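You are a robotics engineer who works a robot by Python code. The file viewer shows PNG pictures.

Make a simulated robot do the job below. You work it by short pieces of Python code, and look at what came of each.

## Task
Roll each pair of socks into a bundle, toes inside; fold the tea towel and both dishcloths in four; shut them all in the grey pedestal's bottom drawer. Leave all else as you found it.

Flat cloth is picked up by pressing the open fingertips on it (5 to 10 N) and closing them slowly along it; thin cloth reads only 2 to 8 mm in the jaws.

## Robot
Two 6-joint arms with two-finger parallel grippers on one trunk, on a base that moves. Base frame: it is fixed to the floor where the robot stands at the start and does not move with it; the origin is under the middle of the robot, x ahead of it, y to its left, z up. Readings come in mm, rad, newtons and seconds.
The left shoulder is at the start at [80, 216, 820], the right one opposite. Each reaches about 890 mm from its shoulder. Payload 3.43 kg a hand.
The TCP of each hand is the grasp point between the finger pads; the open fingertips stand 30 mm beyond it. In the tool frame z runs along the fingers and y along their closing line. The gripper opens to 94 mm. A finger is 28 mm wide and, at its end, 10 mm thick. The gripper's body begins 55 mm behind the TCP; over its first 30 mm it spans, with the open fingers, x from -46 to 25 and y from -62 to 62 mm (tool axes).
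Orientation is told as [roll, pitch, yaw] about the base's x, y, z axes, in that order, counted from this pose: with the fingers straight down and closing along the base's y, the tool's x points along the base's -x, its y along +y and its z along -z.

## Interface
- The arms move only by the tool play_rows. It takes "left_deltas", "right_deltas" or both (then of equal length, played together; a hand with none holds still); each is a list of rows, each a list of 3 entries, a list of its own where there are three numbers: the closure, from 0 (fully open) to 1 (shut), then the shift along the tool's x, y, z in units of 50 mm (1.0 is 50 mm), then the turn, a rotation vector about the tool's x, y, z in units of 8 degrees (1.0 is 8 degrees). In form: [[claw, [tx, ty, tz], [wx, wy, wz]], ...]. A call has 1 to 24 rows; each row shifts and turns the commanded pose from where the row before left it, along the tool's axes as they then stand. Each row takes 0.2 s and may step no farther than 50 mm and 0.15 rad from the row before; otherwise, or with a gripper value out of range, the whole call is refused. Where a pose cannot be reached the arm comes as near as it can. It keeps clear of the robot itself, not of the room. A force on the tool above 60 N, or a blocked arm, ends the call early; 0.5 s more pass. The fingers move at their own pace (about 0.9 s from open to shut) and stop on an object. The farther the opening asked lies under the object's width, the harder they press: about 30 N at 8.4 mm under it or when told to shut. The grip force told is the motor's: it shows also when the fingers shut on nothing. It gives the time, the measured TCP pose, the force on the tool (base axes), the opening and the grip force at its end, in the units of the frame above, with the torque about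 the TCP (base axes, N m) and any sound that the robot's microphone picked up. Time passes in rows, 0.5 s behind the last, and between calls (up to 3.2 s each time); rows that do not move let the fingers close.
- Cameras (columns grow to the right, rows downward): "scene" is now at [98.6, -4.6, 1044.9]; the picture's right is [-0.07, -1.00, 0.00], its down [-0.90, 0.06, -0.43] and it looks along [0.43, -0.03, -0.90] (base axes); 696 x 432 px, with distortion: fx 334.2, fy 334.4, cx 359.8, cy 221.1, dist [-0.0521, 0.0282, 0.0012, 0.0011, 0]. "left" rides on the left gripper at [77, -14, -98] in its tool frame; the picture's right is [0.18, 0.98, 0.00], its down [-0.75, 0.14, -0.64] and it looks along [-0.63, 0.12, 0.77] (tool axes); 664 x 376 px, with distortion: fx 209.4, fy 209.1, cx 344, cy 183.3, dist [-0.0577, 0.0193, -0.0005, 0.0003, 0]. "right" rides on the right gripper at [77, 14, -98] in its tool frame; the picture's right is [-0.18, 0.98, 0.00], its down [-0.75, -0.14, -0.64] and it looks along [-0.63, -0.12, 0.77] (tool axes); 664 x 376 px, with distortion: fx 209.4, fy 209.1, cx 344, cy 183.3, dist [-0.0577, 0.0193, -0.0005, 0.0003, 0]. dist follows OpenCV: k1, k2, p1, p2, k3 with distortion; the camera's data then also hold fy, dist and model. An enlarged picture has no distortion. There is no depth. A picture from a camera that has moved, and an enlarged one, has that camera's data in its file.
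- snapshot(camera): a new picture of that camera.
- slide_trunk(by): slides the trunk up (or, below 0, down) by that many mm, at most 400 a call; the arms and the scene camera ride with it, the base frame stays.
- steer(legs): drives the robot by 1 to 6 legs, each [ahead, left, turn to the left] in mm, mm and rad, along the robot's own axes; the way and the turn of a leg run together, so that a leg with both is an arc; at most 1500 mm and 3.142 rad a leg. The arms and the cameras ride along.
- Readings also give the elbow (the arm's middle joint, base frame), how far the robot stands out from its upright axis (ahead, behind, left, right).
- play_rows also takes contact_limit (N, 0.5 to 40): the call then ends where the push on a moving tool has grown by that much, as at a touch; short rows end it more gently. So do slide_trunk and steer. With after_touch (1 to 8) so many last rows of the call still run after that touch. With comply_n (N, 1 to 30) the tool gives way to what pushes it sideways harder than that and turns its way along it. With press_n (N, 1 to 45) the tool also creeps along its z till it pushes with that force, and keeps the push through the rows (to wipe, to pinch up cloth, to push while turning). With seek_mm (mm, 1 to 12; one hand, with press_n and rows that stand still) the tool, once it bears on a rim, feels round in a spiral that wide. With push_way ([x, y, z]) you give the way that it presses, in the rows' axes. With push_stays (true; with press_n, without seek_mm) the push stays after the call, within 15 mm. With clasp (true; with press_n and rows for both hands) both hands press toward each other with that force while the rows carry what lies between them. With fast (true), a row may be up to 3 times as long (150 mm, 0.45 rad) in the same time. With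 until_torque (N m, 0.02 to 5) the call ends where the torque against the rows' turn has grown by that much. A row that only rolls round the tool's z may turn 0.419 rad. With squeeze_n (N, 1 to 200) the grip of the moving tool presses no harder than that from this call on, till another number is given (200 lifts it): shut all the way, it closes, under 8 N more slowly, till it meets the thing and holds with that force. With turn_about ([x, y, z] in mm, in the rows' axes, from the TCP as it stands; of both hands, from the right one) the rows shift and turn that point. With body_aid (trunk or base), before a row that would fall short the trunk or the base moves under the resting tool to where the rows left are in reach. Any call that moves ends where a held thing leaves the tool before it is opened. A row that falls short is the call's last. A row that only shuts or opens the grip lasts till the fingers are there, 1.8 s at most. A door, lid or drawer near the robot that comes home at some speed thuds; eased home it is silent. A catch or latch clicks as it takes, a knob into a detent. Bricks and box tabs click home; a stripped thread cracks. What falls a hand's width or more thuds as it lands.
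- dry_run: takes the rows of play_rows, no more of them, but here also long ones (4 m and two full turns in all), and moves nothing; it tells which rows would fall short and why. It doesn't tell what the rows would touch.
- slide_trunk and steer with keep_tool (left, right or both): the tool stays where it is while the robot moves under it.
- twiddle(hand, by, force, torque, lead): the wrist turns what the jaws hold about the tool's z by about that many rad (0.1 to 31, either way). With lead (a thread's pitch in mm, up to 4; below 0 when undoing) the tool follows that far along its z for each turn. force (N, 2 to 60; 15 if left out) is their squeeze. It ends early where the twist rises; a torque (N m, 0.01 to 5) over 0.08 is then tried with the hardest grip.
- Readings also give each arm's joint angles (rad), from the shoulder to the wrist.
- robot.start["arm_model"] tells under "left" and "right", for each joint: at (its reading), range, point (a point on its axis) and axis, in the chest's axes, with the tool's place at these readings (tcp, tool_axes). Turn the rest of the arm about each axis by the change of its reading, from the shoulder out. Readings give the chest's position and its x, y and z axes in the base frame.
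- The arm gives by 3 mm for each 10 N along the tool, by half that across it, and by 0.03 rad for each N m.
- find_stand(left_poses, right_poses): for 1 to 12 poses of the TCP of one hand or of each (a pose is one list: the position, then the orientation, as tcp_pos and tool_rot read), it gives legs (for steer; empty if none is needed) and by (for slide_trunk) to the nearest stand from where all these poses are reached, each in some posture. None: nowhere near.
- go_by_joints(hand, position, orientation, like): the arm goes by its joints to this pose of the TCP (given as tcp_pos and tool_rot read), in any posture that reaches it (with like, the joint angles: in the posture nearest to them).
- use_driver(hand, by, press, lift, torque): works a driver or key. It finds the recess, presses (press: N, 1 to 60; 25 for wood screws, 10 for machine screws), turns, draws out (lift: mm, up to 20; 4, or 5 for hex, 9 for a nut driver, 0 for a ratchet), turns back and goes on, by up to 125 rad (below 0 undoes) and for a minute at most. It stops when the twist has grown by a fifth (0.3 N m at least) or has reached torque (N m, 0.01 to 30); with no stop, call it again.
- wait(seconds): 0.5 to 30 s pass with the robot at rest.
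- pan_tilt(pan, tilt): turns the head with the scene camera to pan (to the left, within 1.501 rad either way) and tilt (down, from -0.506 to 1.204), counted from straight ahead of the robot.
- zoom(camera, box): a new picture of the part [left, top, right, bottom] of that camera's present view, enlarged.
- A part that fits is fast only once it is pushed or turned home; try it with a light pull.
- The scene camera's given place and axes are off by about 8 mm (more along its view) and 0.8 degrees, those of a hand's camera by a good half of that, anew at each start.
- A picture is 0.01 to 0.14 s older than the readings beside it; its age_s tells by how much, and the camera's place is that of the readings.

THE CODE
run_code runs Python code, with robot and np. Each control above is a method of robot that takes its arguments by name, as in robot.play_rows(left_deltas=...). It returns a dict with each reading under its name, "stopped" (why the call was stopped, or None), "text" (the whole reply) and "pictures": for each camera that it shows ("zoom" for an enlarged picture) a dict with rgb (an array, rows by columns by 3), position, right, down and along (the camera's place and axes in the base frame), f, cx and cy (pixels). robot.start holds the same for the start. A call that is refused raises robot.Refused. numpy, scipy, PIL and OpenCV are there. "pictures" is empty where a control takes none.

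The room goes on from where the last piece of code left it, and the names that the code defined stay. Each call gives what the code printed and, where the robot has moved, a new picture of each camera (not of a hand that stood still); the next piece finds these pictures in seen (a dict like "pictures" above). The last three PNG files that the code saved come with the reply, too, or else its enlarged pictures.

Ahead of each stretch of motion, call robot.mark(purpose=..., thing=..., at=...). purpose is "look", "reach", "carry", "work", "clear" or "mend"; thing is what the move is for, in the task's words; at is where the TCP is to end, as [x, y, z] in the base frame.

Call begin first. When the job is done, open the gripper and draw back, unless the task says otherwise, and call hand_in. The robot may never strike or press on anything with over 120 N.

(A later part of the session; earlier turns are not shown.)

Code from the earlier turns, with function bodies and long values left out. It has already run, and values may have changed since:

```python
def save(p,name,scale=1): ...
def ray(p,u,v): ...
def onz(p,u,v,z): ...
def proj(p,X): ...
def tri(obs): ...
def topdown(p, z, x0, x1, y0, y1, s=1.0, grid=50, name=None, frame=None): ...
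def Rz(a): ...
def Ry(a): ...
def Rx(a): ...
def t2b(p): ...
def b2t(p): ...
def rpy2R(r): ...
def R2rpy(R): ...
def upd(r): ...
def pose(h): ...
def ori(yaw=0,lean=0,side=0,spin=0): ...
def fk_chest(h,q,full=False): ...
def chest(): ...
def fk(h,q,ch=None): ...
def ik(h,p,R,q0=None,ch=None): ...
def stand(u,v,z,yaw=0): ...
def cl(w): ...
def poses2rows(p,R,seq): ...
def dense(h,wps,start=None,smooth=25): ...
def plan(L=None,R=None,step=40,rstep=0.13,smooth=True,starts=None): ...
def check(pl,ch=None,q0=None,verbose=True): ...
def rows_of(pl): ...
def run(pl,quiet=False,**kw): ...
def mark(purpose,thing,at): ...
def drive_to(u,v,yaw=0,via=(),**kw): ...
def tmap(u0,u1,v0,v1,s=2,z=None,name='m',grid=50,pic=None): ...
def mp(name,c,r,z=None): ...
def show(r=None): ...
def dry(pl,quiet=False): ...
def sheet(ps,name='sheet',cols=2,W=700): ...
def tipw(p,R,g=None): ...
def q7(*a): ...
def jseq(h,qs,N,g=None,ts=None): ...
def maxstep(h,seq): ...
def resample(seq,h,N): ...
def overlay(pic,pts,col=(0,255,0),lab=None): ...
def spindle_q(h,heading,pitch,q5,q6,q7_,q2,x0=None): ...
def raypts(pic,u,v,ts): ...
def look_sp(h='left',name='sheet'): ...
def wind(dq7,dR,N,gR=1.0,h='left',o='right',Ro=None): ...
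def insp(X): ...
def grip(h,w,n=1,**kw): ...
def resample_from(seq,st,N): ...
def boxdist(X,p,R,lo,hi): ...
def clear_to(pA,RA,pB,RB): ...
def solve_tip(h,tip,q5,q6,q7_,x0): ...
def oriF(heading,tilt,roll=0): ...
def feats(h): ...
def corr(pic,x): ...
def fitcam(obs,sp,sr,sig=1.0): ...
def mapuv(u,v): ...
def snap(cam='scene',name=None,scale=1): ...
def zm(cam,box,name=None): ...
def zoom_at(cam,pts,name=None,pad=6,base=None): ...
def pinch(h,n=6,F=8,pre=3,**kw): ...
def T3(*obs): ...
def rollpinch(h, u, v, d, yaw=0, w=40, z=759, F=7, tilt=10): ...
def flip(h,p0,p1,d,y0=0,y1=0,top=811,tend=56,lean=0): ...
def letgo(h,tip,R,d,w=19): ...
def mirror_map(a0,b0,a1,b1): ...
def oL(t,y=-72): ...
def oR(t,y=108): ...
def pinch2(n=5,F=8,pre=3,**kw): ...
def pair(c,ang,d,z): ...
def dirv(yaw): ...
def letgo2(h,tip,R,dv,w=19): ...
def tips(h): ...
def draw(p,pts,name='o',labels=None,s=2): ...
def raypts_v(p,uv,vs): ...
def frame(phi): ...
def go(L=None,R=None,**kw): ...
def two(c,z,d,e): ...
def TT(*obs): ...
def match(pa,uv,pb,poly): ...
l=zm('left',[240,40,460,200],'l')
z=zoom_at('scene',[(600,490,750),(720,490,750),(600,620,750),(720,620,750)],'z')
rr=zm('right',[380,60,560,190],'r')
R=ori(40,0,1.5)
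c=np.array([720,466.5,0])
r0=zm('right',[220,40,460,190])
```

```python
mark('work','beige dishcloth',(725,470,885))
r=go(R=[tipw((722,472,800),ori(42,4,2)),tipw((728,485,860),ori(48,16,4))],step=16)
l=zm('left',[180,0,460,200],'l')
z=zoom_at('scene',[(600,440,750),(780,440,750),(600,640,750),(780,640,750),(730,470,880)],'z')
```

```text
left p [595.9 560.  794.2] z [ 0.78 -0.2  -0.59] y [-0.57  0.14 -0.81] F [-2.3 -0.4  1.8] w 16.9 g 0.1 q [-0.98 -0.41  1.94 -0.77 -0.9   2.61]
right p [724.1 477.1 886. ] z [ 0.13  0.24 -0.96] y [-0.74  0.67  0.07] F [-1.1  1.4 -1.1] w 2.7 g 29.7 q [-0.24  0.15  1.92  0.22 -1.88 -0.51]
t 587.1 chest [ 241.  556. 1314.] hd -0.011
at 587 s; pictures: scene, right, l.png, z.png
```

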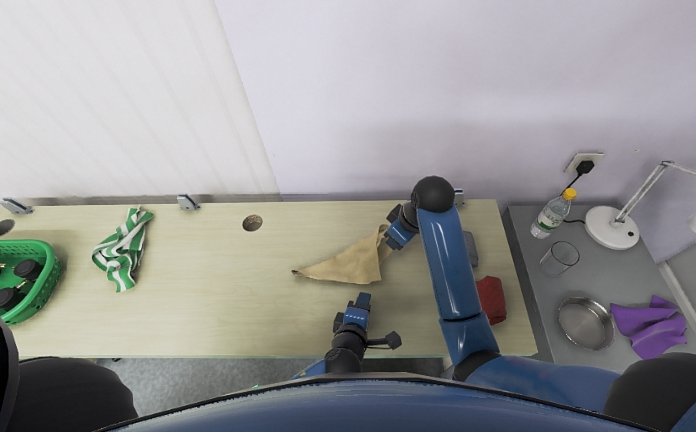

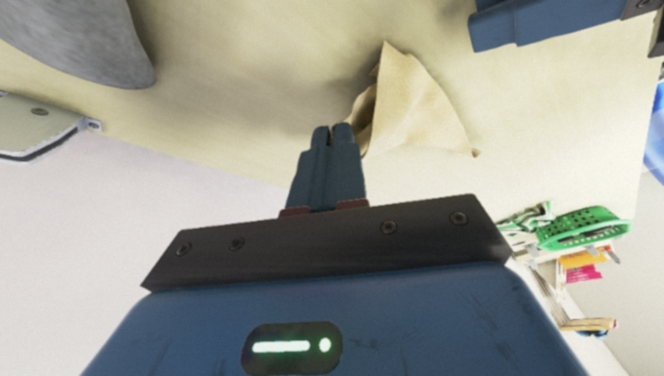

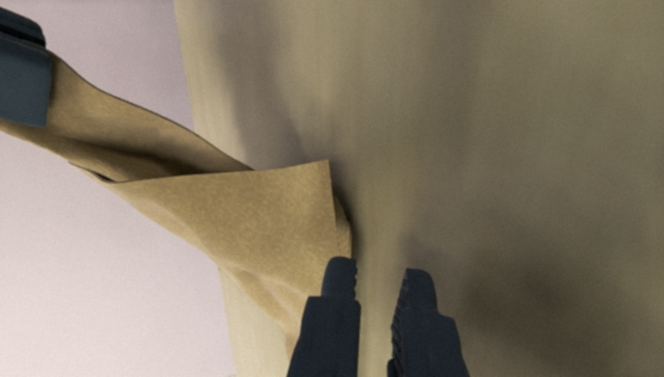

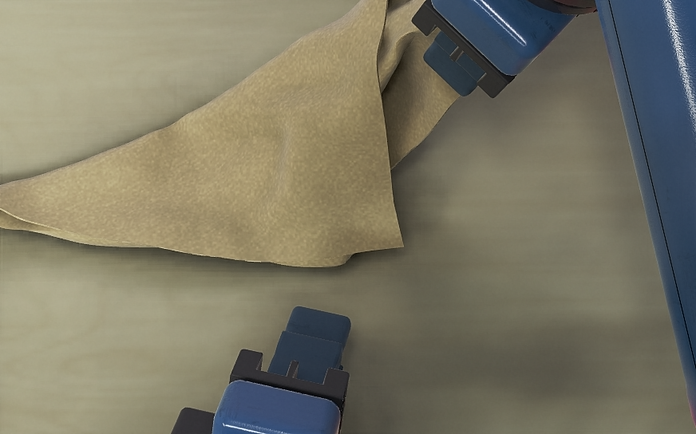

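```python
print(TT((l,329,160),(z,404,247)))
r=go(R=[tipw((735,495,925),ori(52,30,4))],step=16)
l=zm('left',[180,0,460,200],'l')
z=zoom_at('scene',[(600,440,750),(780,440,750),(600,640,750),(780,640,750),(730,470,940)],'z')
```

```text
(array([674.149, 510.651, 764.584]), 1.2)
left p [595.9 560.  794.2] z [ 0.78 -0.2  -0.59] y [-0.57  0.14 -0.81] F [-2.3 -0.4  1.8] w 16.9 g 0.0 q [-0.98 -0.41  1.94 -0.77 -0.9   2.61]
right p [726.8 482.3 951.4] z [ 0.26  0.43 -0.87] y [-0.79  0.61  0.07] F [ 0.9  2.  -2.1] w 2.7 g 29.8 q [-0.16  0.14  2.1   0.41 -1.86 -0.54]
t 588.7 chest [ 241.  555. 1314.] hd -0.011
at 589 s; pictures: scene, right, l.png, z.png
```

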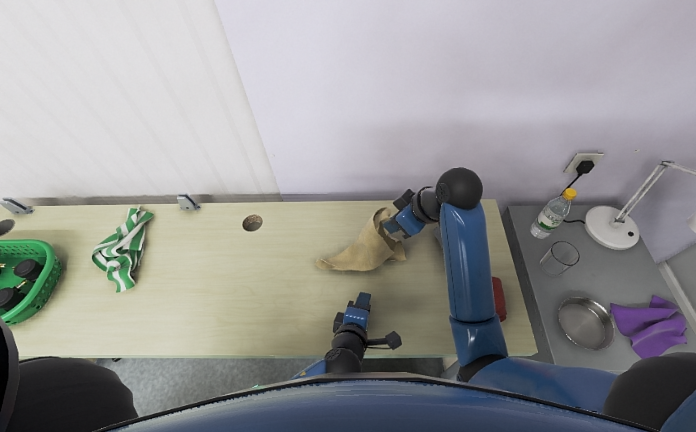

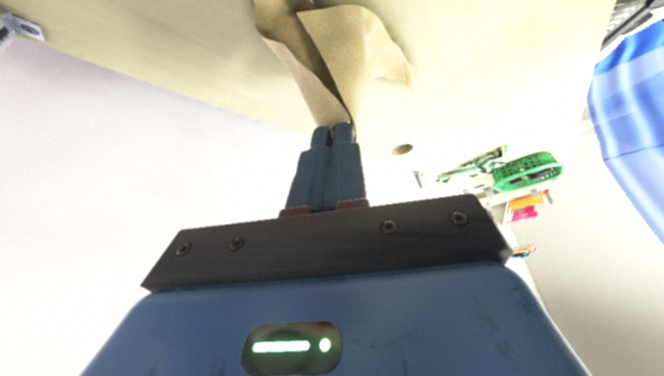

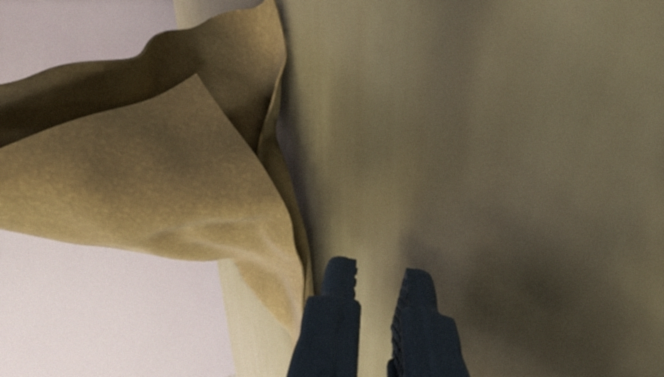

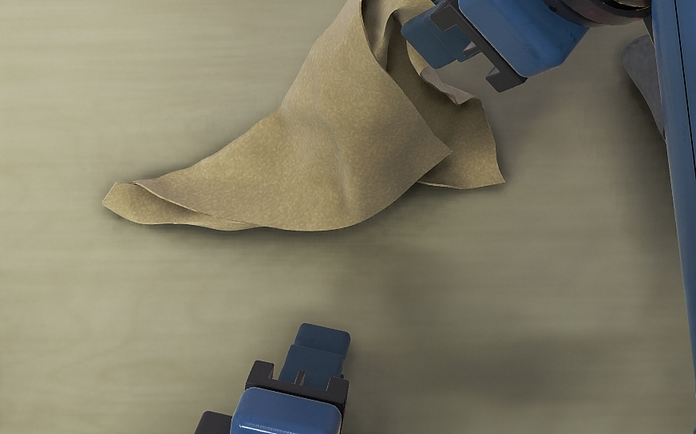

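```python
rr=snap('right')
Dc,e=TT((l,197,72),(z,452,152),(rr,296,13)); print(Dc,e)
E1=match(l,(150,98),z,[(452,152),(400,88),(372,50)]); E2=match(l,(232,120),z,[(452,152),(418,181),(375,217),(340,229)])
print(E1,E2)
a_=E1[0]-Dc; b_=E2[0]-Dc; a_/=np.linalg.norm(a_); b_/=np.linalg.norm(b_); nn=np.cross(a_,b_); print(a_,b_,nn/np.linalg.norm(nn),a_@b_)
print(b2t(onz(z,505,182,753)),TT((l,274,0),(z,505,182)))
```

```text
[735.764 476.741 797.702] 2.1
(array([742.804, 489.876, 818.701]), 0.2, array([428.167, 122.667])) (array([717.807, 497.634, 790.427]), 0.0, array([414.417, 184.   ]))
[0.273 0.51  0.816] [-0.63   0.733 -0.255] [-0.728 -0.444  0.522] -0.006464672198711468
[736.622 439.381 753.   ] (array([735.711, 442.572, 756.133]), 2.8)
at 589 s; pictures: none, as the robot has not moved
```

```python
mark('work','beige dishcloth',(750,520,1140))
r=upd(robot.slide_trunk(by=170)); 
WR=[tipw((750,510,1105),ori(10,32,14)),tipw((770,530,1110),ori(-45,18,34))]
WL=[tipw((605,600,945),ori(45,25,-40),cl(24)),tipw((610,640,930),ori(-10,60,-15),cl(30))]
pl=plan(WL,WR,step=25); check(pl); print(dry(pl,True)[:300])
```

```text
left 14 rows; max err 0.0 at 13 min [-0.96 -0.62  1.91 -0.86 -1.    1.25] max [-0.61 -0.42  2.04 -0.61 -0.35  2.51] end [-0.61 -0.62  1.91 -0.84 -0.35  1.25]
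right 14 rows; max err 0.0 at 5 min [-0.47  0.07  2.12 -0.12 -1.82 -0.42] max [-0.18  0.12  2.18  0.38 -1.58  1.3 ] end [-0.47  0.11  2.14 -0.12 -1.59  1.3 ]
every row is in reach
at 593 s; pictures: scene, right, left
```

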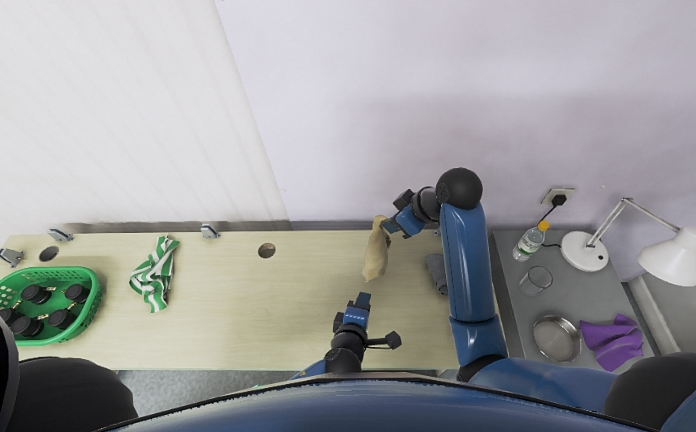

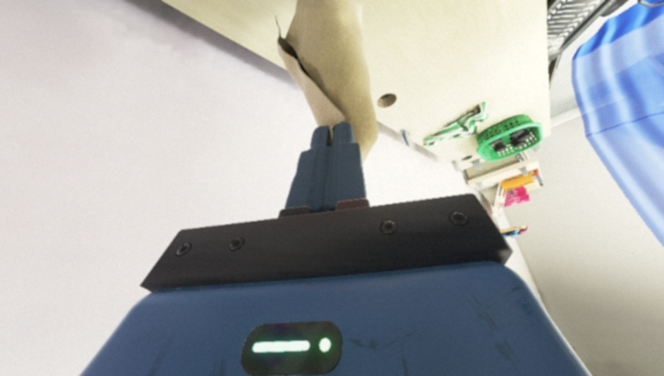

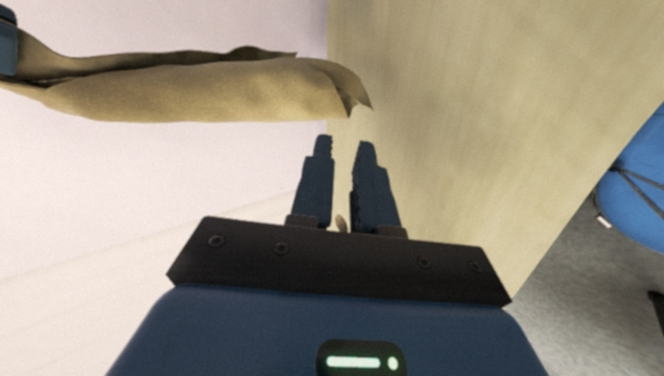

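```python
l=zm('left',[180,10,420,150],'l')
rr=zm('right',[240,0,420,170],'r')
z=zoom_at('scene',[(680,430,800),(820,430,800),(680,570,800),(820,570,800),(735,495,1100)],'z')
```

```text
at 595 s; pictures: l.png, r.png, z.png
```

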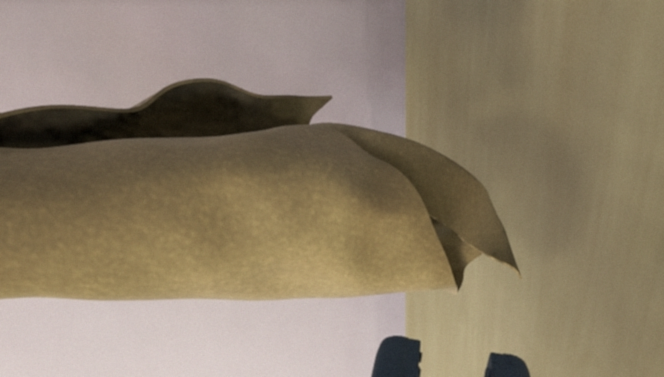

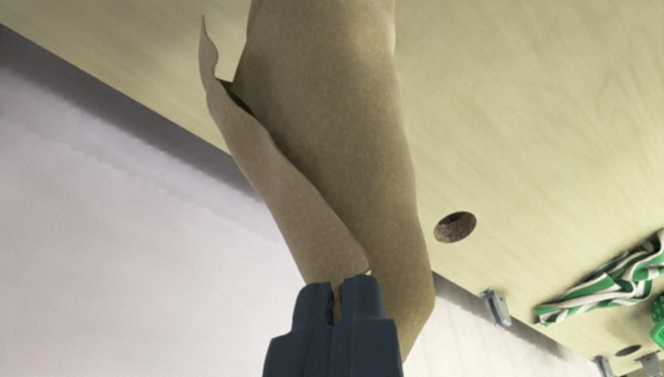

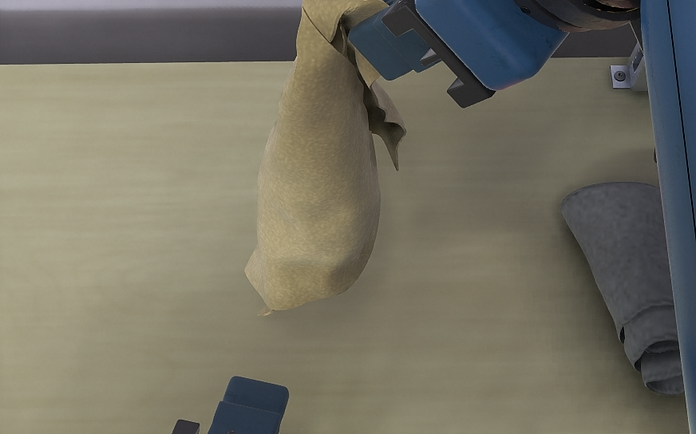

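```python
print(TT((l,331,97),(z,397,170),(rr,203,15)), tips('right'))
WR=[tipw((750,510,1125),ori(8,32,8)),tipw((770,530,1140),ori(-50,28,18))]
WL=[tipw((640,620,950),ori(30,30,-35),cl(24)),tipw((700,640,915),ori(-45,62,-5),cl(30))]
r=go(WL,WR,step=25)
z=zoom_at('scene',[(680,440,800),(840,440,800),(680,640,800),(840,640,800),(770,530,1140)],'z')
l=snap('left','l',2)
```

```text
(array([775.574, 474.74 , 899.006]), 1.3) [ 734.834  495.141 1094.004]
left p [681.5 660.2 929.2] z [ 0.6  -0.65 -0.46] y [ 0.7   0.7  -0.09] F [-3.4  0.6  1.9] w 30.0 g 0.0 q [ 0.11 -0.28  1.65  1.12 -0.91 -1.36]
right p [ 754.2  535.4 1166.5] z [ 0.51 -0.18 -0.84] y [0.73 0.61 0.31] F [-1.4 -0.7  0.3] w 2.7 g 30.0 q [-0.62  0.31  2.01 -0.49 -1.92  1.3 ]
t 598.6 chest [ 241.  555. 1484.] hd -0.011
at 599 s; pictures: scene, right, left, z.png, l.png
```

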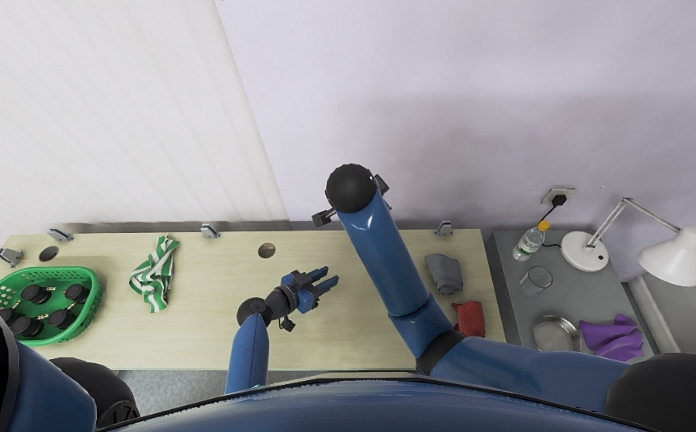

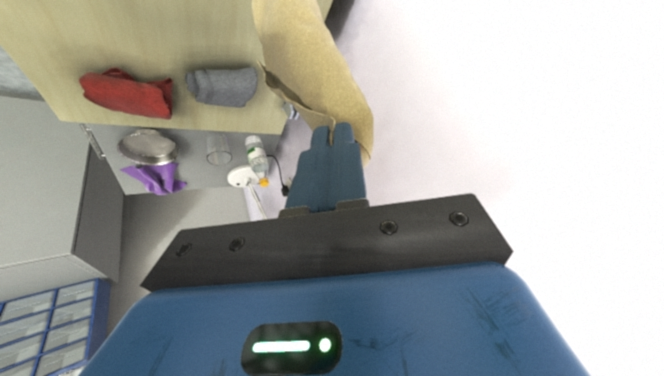

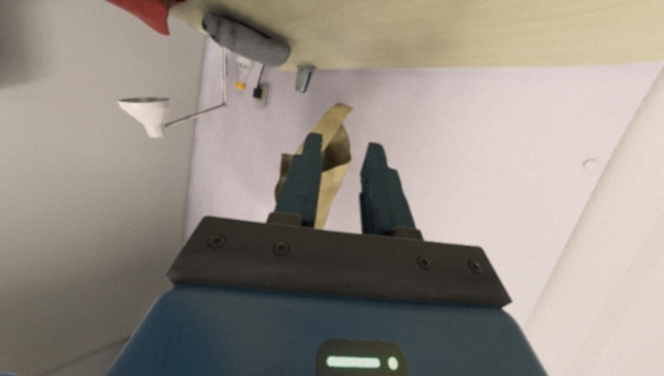

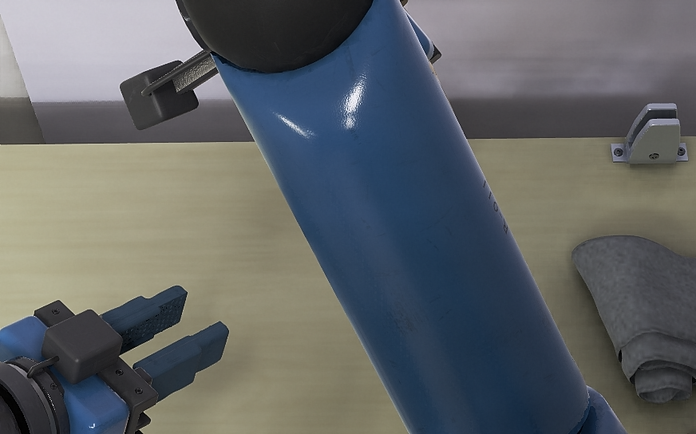

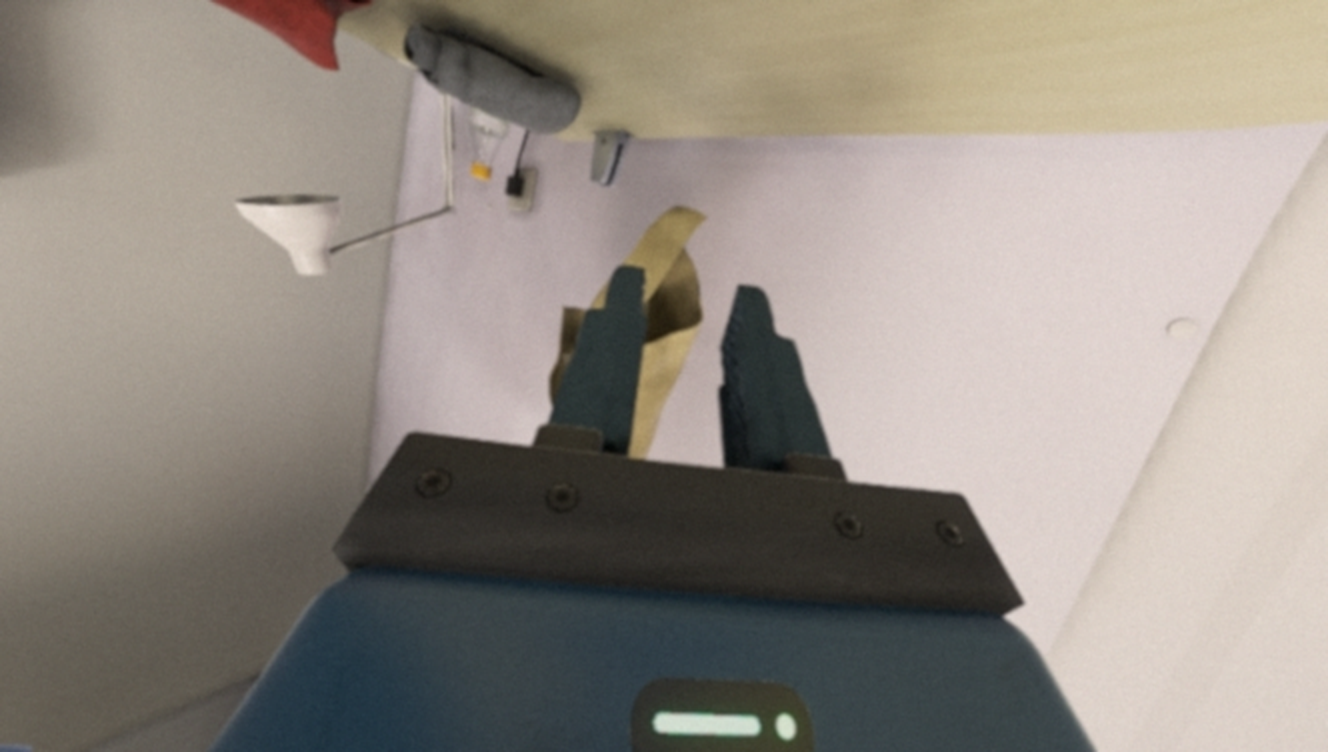

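```python
import inspect
print(tips('left'),tips('right'))
```

```text
[699.394 640.529 915.255] [ 769.534  530.082 1141.248]
at 599 s; pictures: none, as the robot has not moved
```

```python
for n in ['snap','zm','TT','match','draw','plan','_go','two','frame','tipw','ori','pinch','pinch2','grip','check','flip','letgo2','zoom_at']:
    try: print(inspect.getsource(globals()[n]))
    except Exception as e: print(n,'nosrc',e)
pS=snap('scene','s',2); pL=snap('left','l',2); pR=snap('right','r',2)
```

```text
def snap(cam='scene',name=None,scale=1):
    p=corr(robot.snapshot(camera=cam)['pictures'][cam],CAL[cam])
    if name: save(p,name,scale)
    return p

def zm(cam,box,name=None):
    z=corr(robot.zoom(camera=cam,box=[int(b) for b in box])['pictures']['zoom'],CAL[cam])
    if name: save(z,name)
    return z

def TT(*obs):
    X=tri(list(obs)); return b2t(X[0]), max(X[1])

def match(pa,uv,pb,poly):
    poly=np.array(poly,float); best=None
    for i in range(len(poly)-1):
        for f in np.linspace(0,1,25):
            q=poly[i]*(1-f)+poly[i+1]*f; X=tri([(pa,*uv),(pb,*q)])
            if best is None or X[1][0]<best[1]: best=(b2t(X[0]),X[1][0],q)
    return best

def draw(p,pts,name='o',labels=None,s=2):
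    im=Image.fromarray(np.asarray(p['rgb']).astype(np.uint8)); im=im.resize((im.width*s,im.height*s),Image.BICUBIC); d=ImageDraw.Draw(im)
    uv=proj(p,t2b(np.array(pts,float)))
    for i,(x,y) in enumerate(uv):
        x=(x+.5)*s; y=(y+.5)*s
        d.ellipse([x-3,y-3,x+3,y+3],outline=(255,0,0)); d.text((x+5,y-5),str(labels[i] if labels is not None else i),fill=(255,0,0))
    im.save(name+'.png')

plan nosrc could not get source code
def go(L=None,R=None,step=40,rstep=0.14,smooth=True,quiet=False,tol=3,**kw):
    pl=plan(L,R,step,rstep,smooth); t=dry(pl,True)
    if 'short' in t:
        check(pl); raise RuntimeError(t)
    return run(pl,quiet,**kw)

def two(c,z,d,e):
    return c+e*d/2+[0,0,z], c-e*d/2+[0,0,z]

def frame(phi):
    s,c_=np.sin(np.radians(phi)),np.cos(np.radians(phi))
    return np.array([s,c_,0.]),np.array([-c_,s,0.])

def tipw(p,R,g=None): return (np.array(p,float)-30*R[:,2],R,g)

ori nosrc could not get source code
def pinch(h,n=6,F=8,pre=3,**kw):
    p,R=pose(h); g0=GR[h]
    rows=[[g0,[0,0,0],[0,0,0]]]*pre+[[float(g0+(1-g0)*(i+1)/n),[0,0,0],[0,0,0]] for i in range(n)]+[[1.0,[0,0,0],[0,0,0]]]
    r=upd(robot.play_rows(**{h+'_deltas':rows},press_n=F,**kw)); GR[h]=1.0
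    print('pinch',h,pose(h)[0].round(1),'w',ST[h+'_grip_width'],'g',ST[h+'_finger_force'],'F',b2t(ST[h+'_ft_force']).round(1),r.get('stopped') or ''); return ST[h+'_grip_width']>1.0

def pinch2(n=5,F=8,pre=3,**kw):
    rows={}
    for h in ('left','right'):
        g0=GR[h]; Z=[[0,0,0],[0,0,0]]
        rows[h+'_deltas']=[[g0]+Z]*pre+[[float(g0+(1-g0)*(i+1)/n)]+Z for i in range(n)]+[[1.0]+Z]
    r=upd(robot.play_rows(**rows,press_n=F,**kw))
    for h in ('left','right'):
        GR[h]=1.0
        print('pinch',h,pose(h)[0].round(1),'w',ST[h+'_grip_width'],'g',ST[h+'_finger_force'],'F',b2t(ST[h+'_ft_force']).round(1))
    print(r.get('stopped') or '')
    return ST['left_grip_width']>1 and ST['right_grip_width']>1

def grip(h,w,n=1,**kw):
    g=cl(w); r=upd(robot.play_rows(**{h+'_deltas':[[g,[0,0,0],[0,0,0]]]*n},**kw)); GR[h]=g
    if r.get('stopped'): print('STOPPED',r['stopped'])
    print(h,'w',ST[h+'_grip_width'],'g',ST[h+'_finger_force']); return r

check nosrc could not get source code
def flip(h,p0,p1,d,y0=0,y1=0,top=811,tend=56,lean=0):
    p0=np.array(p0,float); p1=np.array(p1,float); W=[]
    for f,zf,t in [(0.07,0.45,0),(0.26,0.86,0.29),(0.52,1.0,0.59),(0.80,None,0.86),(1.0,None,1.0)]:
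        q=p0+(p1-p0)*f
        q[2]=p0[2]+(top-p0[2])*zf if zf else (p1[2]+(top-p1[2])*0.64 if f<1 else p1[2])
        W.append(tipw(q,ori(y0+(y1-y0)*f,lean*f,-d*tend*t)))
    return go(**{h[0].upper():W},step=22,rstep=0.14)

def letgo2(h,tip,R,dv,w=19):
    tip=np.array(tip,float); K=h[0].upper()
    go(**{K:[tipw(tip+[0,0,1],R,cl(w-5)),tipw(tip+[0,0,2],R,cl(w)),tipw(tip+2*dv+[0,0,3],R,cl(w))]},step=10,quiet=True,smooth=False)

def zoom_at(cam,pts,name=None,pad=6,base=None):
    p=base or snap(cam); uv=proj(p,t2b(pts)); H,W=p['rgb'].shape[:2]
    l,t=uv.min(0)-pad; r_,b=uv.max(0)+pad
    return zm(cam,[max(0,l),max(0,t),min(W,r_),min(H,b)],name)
at 599 s; pictures: s.png, l.png, r.png
```

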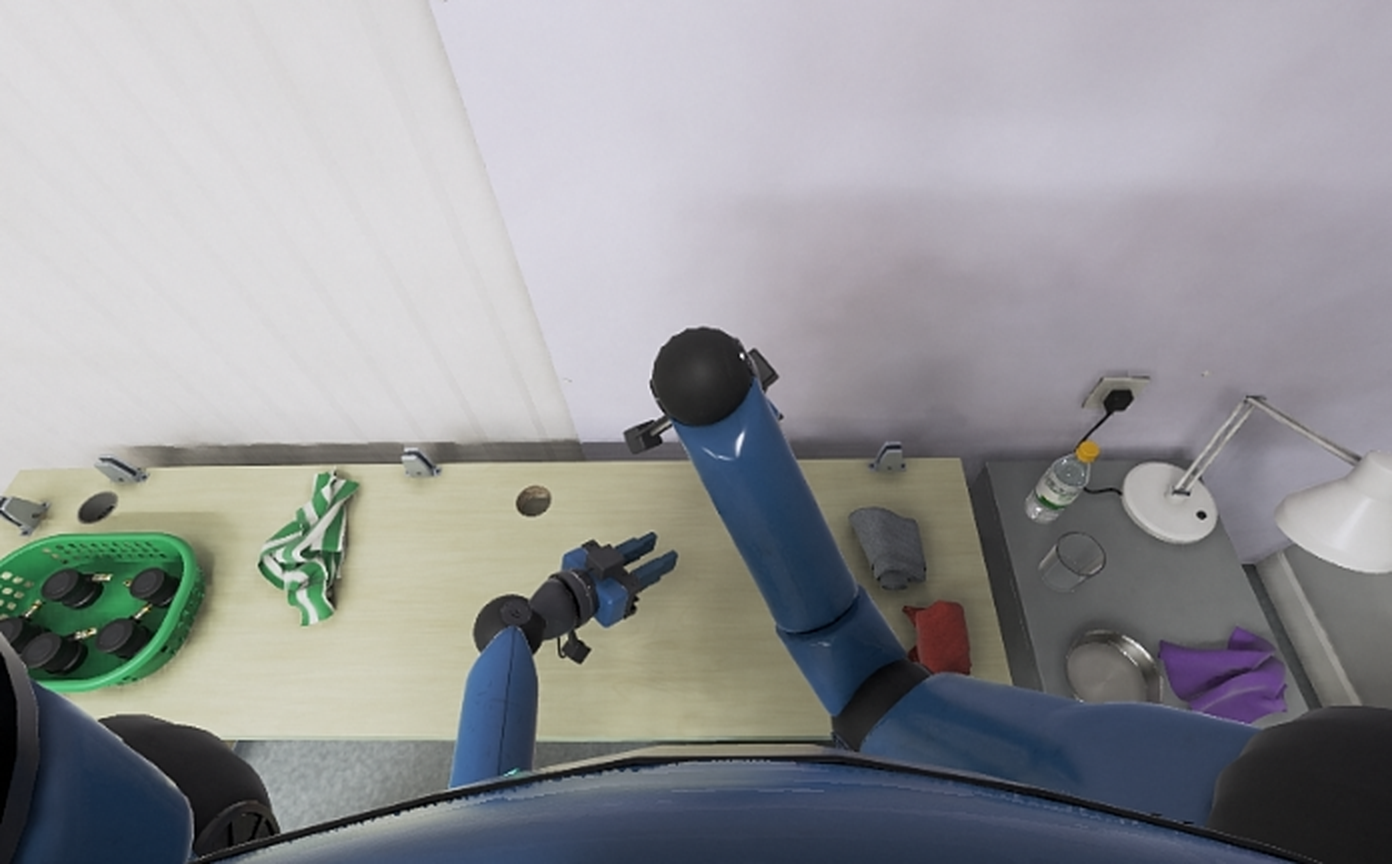

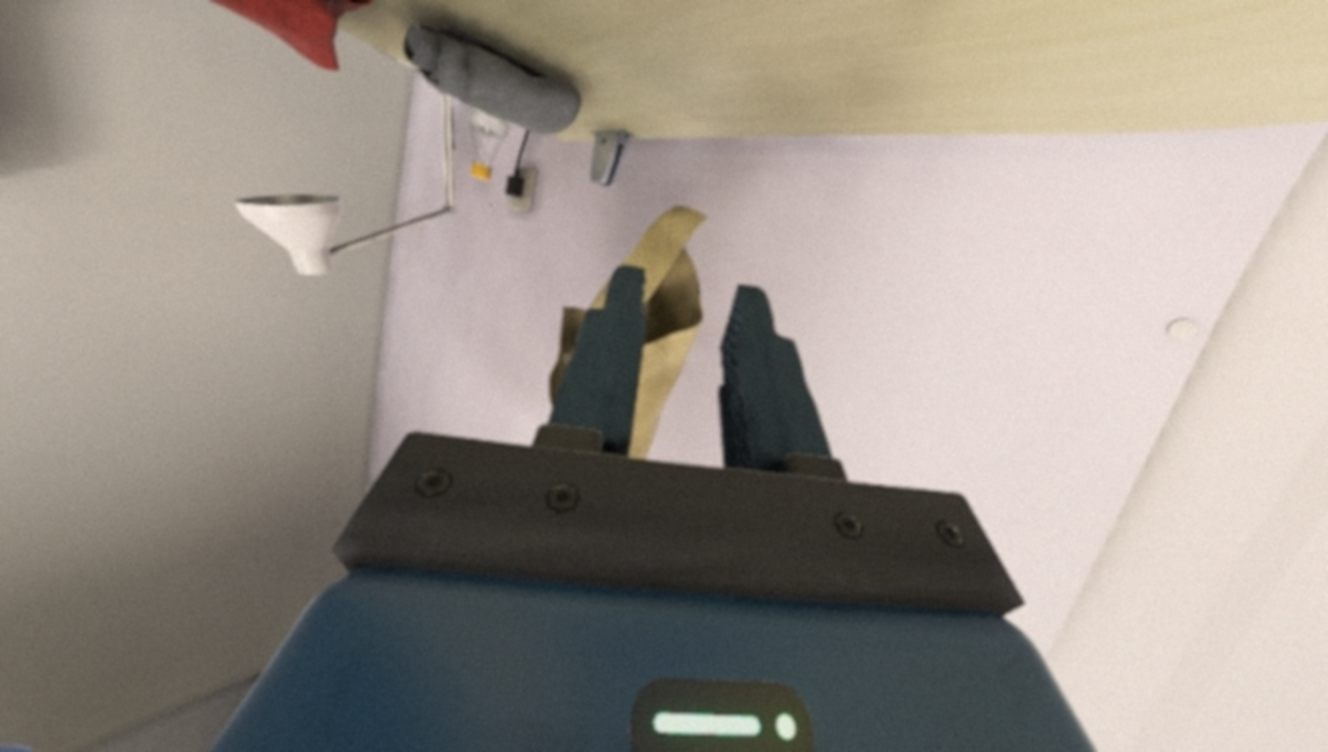

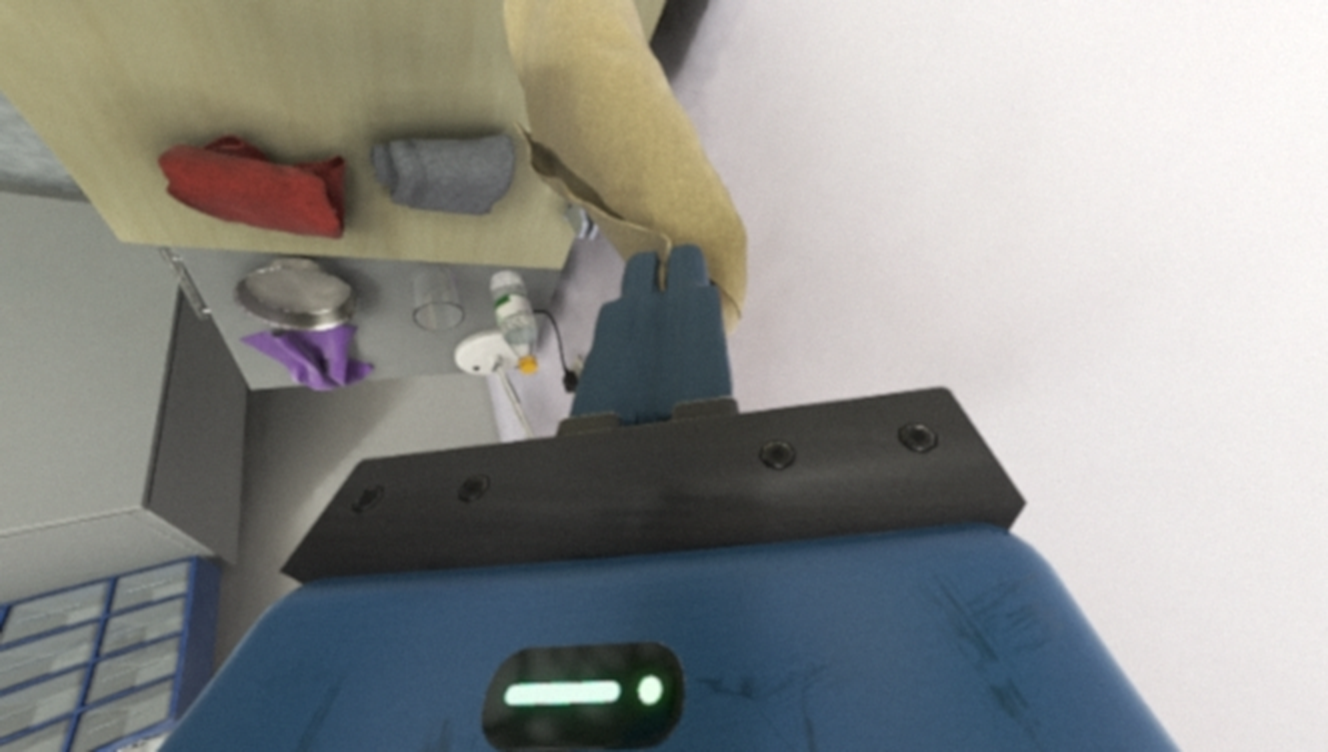

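```python
zL=zm('left',[250,90,380,240],'zl'); zR=zm('right',[235,30,375,150],'zr')
print(zL['rgb'].shape,zR['rgb'].shape)
print(TT((pL,282,154),(pR,258.5,62.5)))
```

```text
(377, 664, 3) (377, 664, 3)
(array([770.54 , 469.344, 946.682]), 0.1)
at 599 s; pictures: zl.png, zr.png
```

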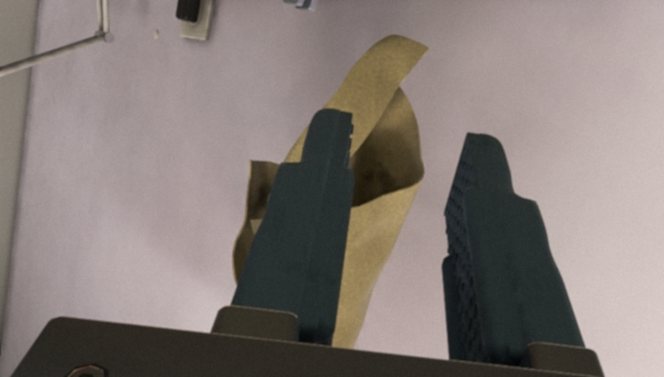

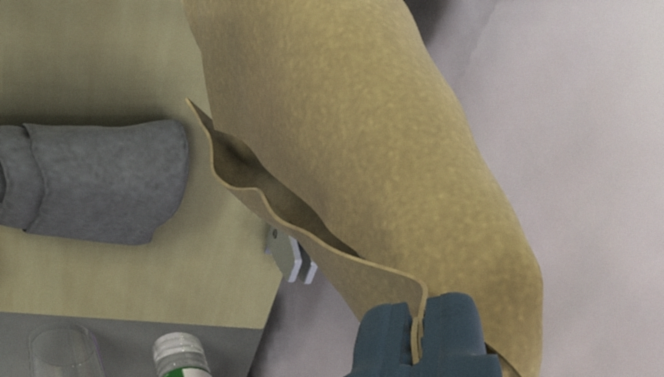

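```python
B=TT((zL,249,160),(zR,187,98)); print('B',B)
poly=[(187,98),(200,120),(212,140),(215,170),(228,186),(258,190),(275,218),(305,232),(350,258),(400,272),(425,290)]
for q in [(251,175),(249,195),(248,215),(240,238),(233,260),(237,285)]:
    m=match(zL,q,zR,poly); print(q,m[0].round(0),round(m[1],1),m[2].round(0))
# lower edge B->A
poly2=[(187,98),(200,106),(213,120),(205,70),(200,50),(188,30),(183,0)]
for q in [(262,161),(280,163)]:
    m=match(zL,q,zR,poly2); print('low',q,m[0].round(0),round(m[1],1),m[2].round(0))
z2=zm('right',[245,0,335,90],'zr2')
z3=zm('left',[265,140,315,215],'zl2')
print(b2t(pL['position']),b2t(pR['position']))
```

```text
B (array([768.399, 470.806, 945.608]), 0.6)
(251, 175) [774. 467. 955.] 0.0 [202. 124.]
(249, 195) [773. 470. 967.] 0.0 [209. 135.]
(248, 215) [783. 459. 982.] 0.1 [237. 187.]
(240, 238) [768. 477. 992.] 0.0 [213. 154.]
(233, 260) [ 765.  479. 1005.] 0.1 [215. 170.]
(237, 285) [ 768.  483. 1020.] 0.1 [236. 187.]
low (262, 161) [780. 466. 946.] 0.0 [212. 116.]
low (280, 163) [764. 504. 940.] 0.3 [183.   1.]
[586.677 733.527 907.191] [ 688.059  615.811 1222.802]
at 599 s; pictures: zr2.png, zl2.png
```

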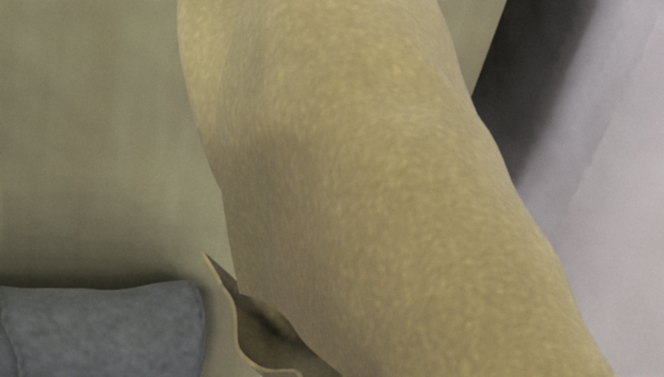

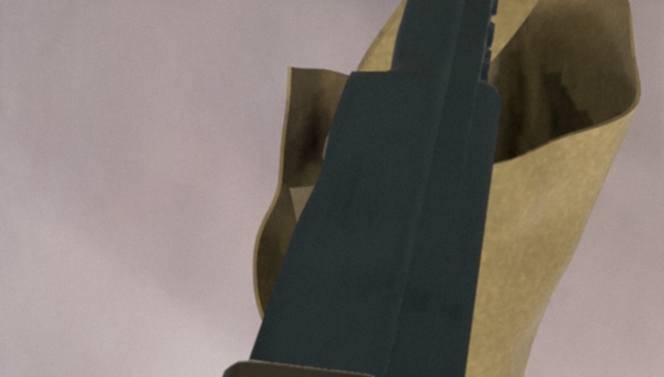

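```python
Bc=B[0].copy(); hd=dirv(-23); print(hd)
pre=Bc-42*hd+[0,0,6]
WL=[tipw([688,570,935],ori(-36,73,-2),cl(28)),tipw([706,505,949],ori(-26,85,0),cl(26)),tipw(pre,ori(-23,88,0),cl(26))]
pl=plan(WL,None,30,0.13,True); print(dry(pl)); check(pl)
```

```text
[0.391 0.921 0.   ]
dry: left hand would fall short: row 4, 5, 6, 7, 8 (row 4: joint 4 at its end (1 is at the shoulder); short by 11.0 mm and 0.052 rad; another posture of the arm reaches the last pose; with body_aid the robot looks for a place from which the rows are in reach)
left hand would fall short: row 4, 5, 6, 7, 8 (row 4: joint 4 at its end (1 is at the shoulder); short by 11.0 mm and 0.052 rad; another posture of the arm reaches the last pose; with body_aid the robot looks for a place from which the rows are in reach)
left 8 rows; max err 61.7 at 7 min [-0.61 -0.36  1.28  1.21 -0.69 -2.86] max [-0.04 -0.04  1.66  2.86 -0.15 -1.38] end [-0.61 -0.04  1.28  2.86 -0.22 -2.85]
at 599 s; pictures: scene
```

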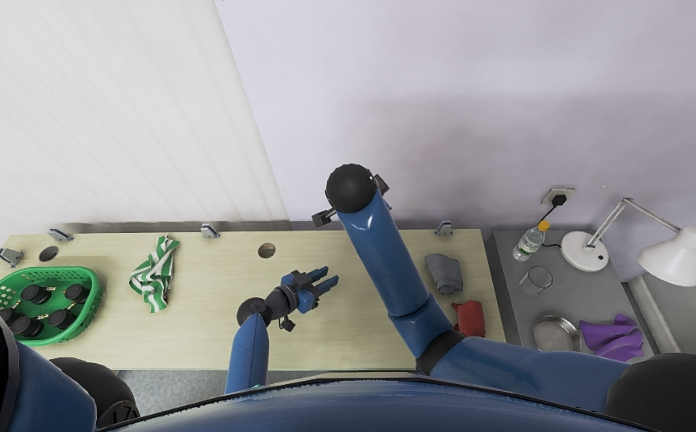

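```python
def hdg(y): return np.array([np.cos(np.radians(y)),np.sin(np.radians(y)),0.])
from scipy.spatial.transform import Rotation as Rot
def spinz(R,a): return R@Rot.from_rotvec([0,0,np.radians(a)]).as_matrix()
pR0,RR0=pose('right'); print(RR0.round(2))
Rn=spinz(RR0,58); print(Rn.round(2))
WR=[tipw([775,520,1150],Rn,1.0)]
pl=plan(None,WR,30,0.12,True); print(dry(pl)); check(pl)
```

```text
[[-0.46  0.73  0.51]
 [ 0.77  0.61 -0.18]
 [-0.44  0.31 -0.84]]
[[ 0.37  0.78  0.51]
 [ 0.93 -0.33 -0.18]
 [ 0.03  0.54 -0.84]]
dry: every row is in reach
every row is in reach
right 9 rows; max err 0.0 at 1 min [-0.62  0.31  2.01 -0.48 -1.93  1.41] max [-0.59  0.32  2.02 -0.48 -1.92  2.28] end [-0.59  0.32  2.02 -0.48 -1.93  2.28]
at 599 s; pictures: scene
```

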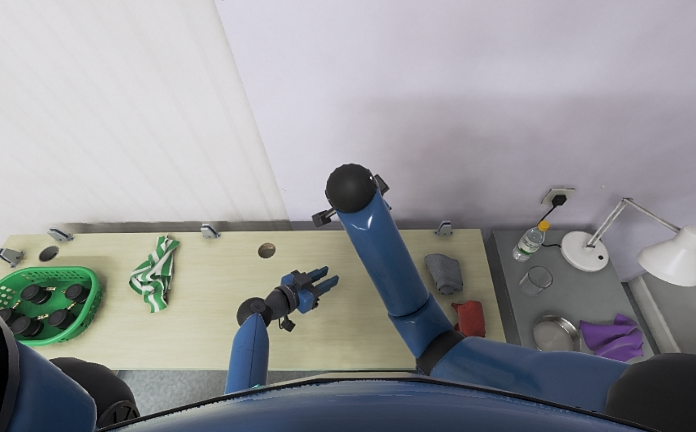

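```python
WL=[tipw([680,600,948],ori(-62,84,0),cl(28))]
pl=plan(WL,WR,30,0.12,True); print(dry(pl,True)); check(pl)
mark('reach','beige dishcloth, second corner',[680,600,948])
r=go(WL,WR,step=30,rstep=0.12)
pL=snap('left'); pR=snap('right')
zL=zm('left',[250,80,400,230],'zl'); zR=zm('right',[215,0,395,150],'zr')
```

```text
every row is in reach
left 9 rows; max err 0.0 at 0 min [ 0.12 -0.28  1.4   1.19 -1.21 -1.92] max [ 0.15 -0.19  1.63  1.6  -0.94 -1.43] end [ 0.15 -0.19  1.4   1.6  -1.21 -1.92]
right 9 rows; max err 0.0 at 1 min [-0.62  0.31  2.01 -0.48 -1.93  1.41] max [-0.59  0.32  2.02 -0.48 -1.92  2.28] end [-0.59  0.32  2.02 -0.48 -1.93  2.28]
left p [666.6 626.4 950.9] z [ 0.47 -0.88 -0.11] y [0.88 0.47 0.  ] F [-3.7  1.9  1.3] w 27.0 g 0.0 q [ 0.15 -0.19  1.4   1.59 -1.21 -1.92]
right p [ 760.2  524.9 1174.5] z [ 0.51 -0.18 -0.84] y [ 0.78 -0.32  0.54] F [-2.4 -1.4 -0.4] w 2.7 g 30.6 q [-0.59  0.32  2.02 -0.48 -1.93  2.28]
t 601.4 chest [ 241.  556. 1484.] hd -0.011
at 602 s; pictures: scene, right, left, zl.png, zr.png
```

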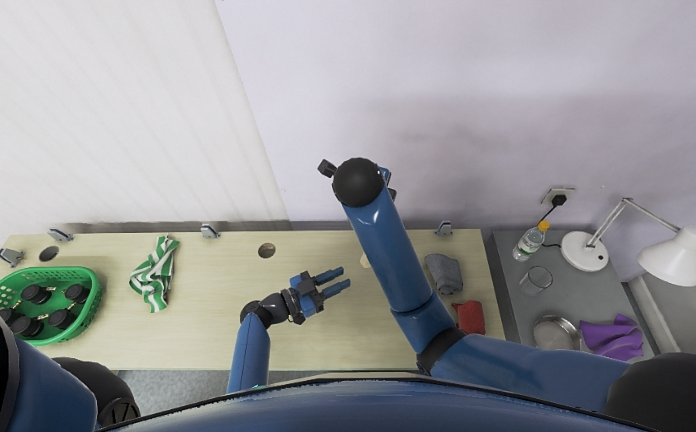

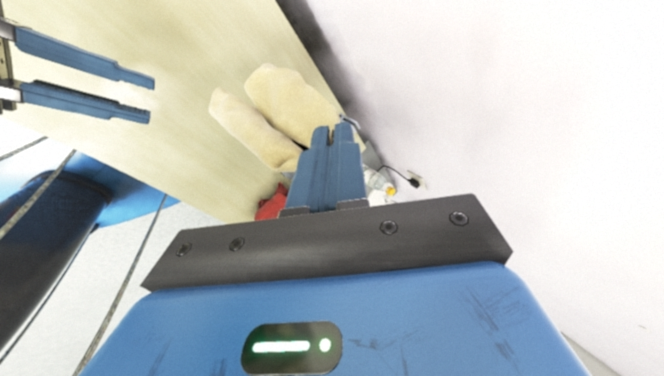

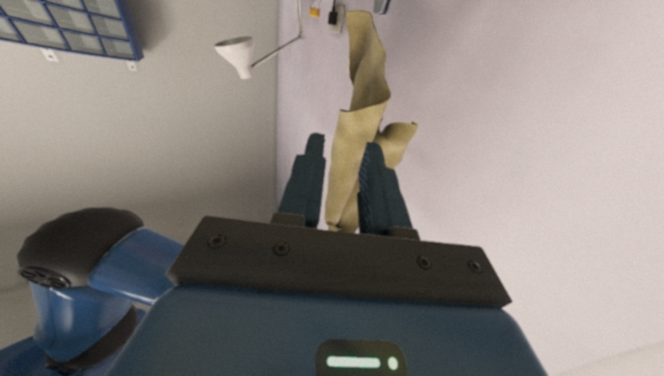

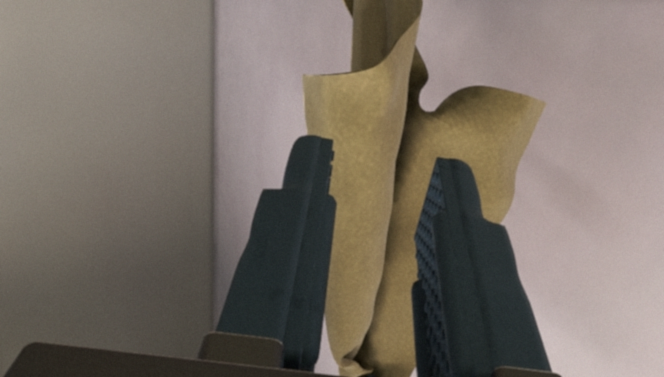

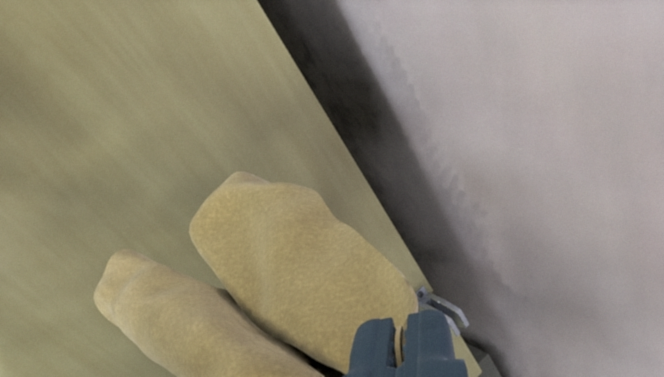

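```python
pL=snap('left','l',2); pR=snap('right','r',2); pS=snap('scene')
zS=zm('scene',[300,200,420,310],'zs')
```

```text
at 607 s; pictures: l.png, r.png, zs.png
```

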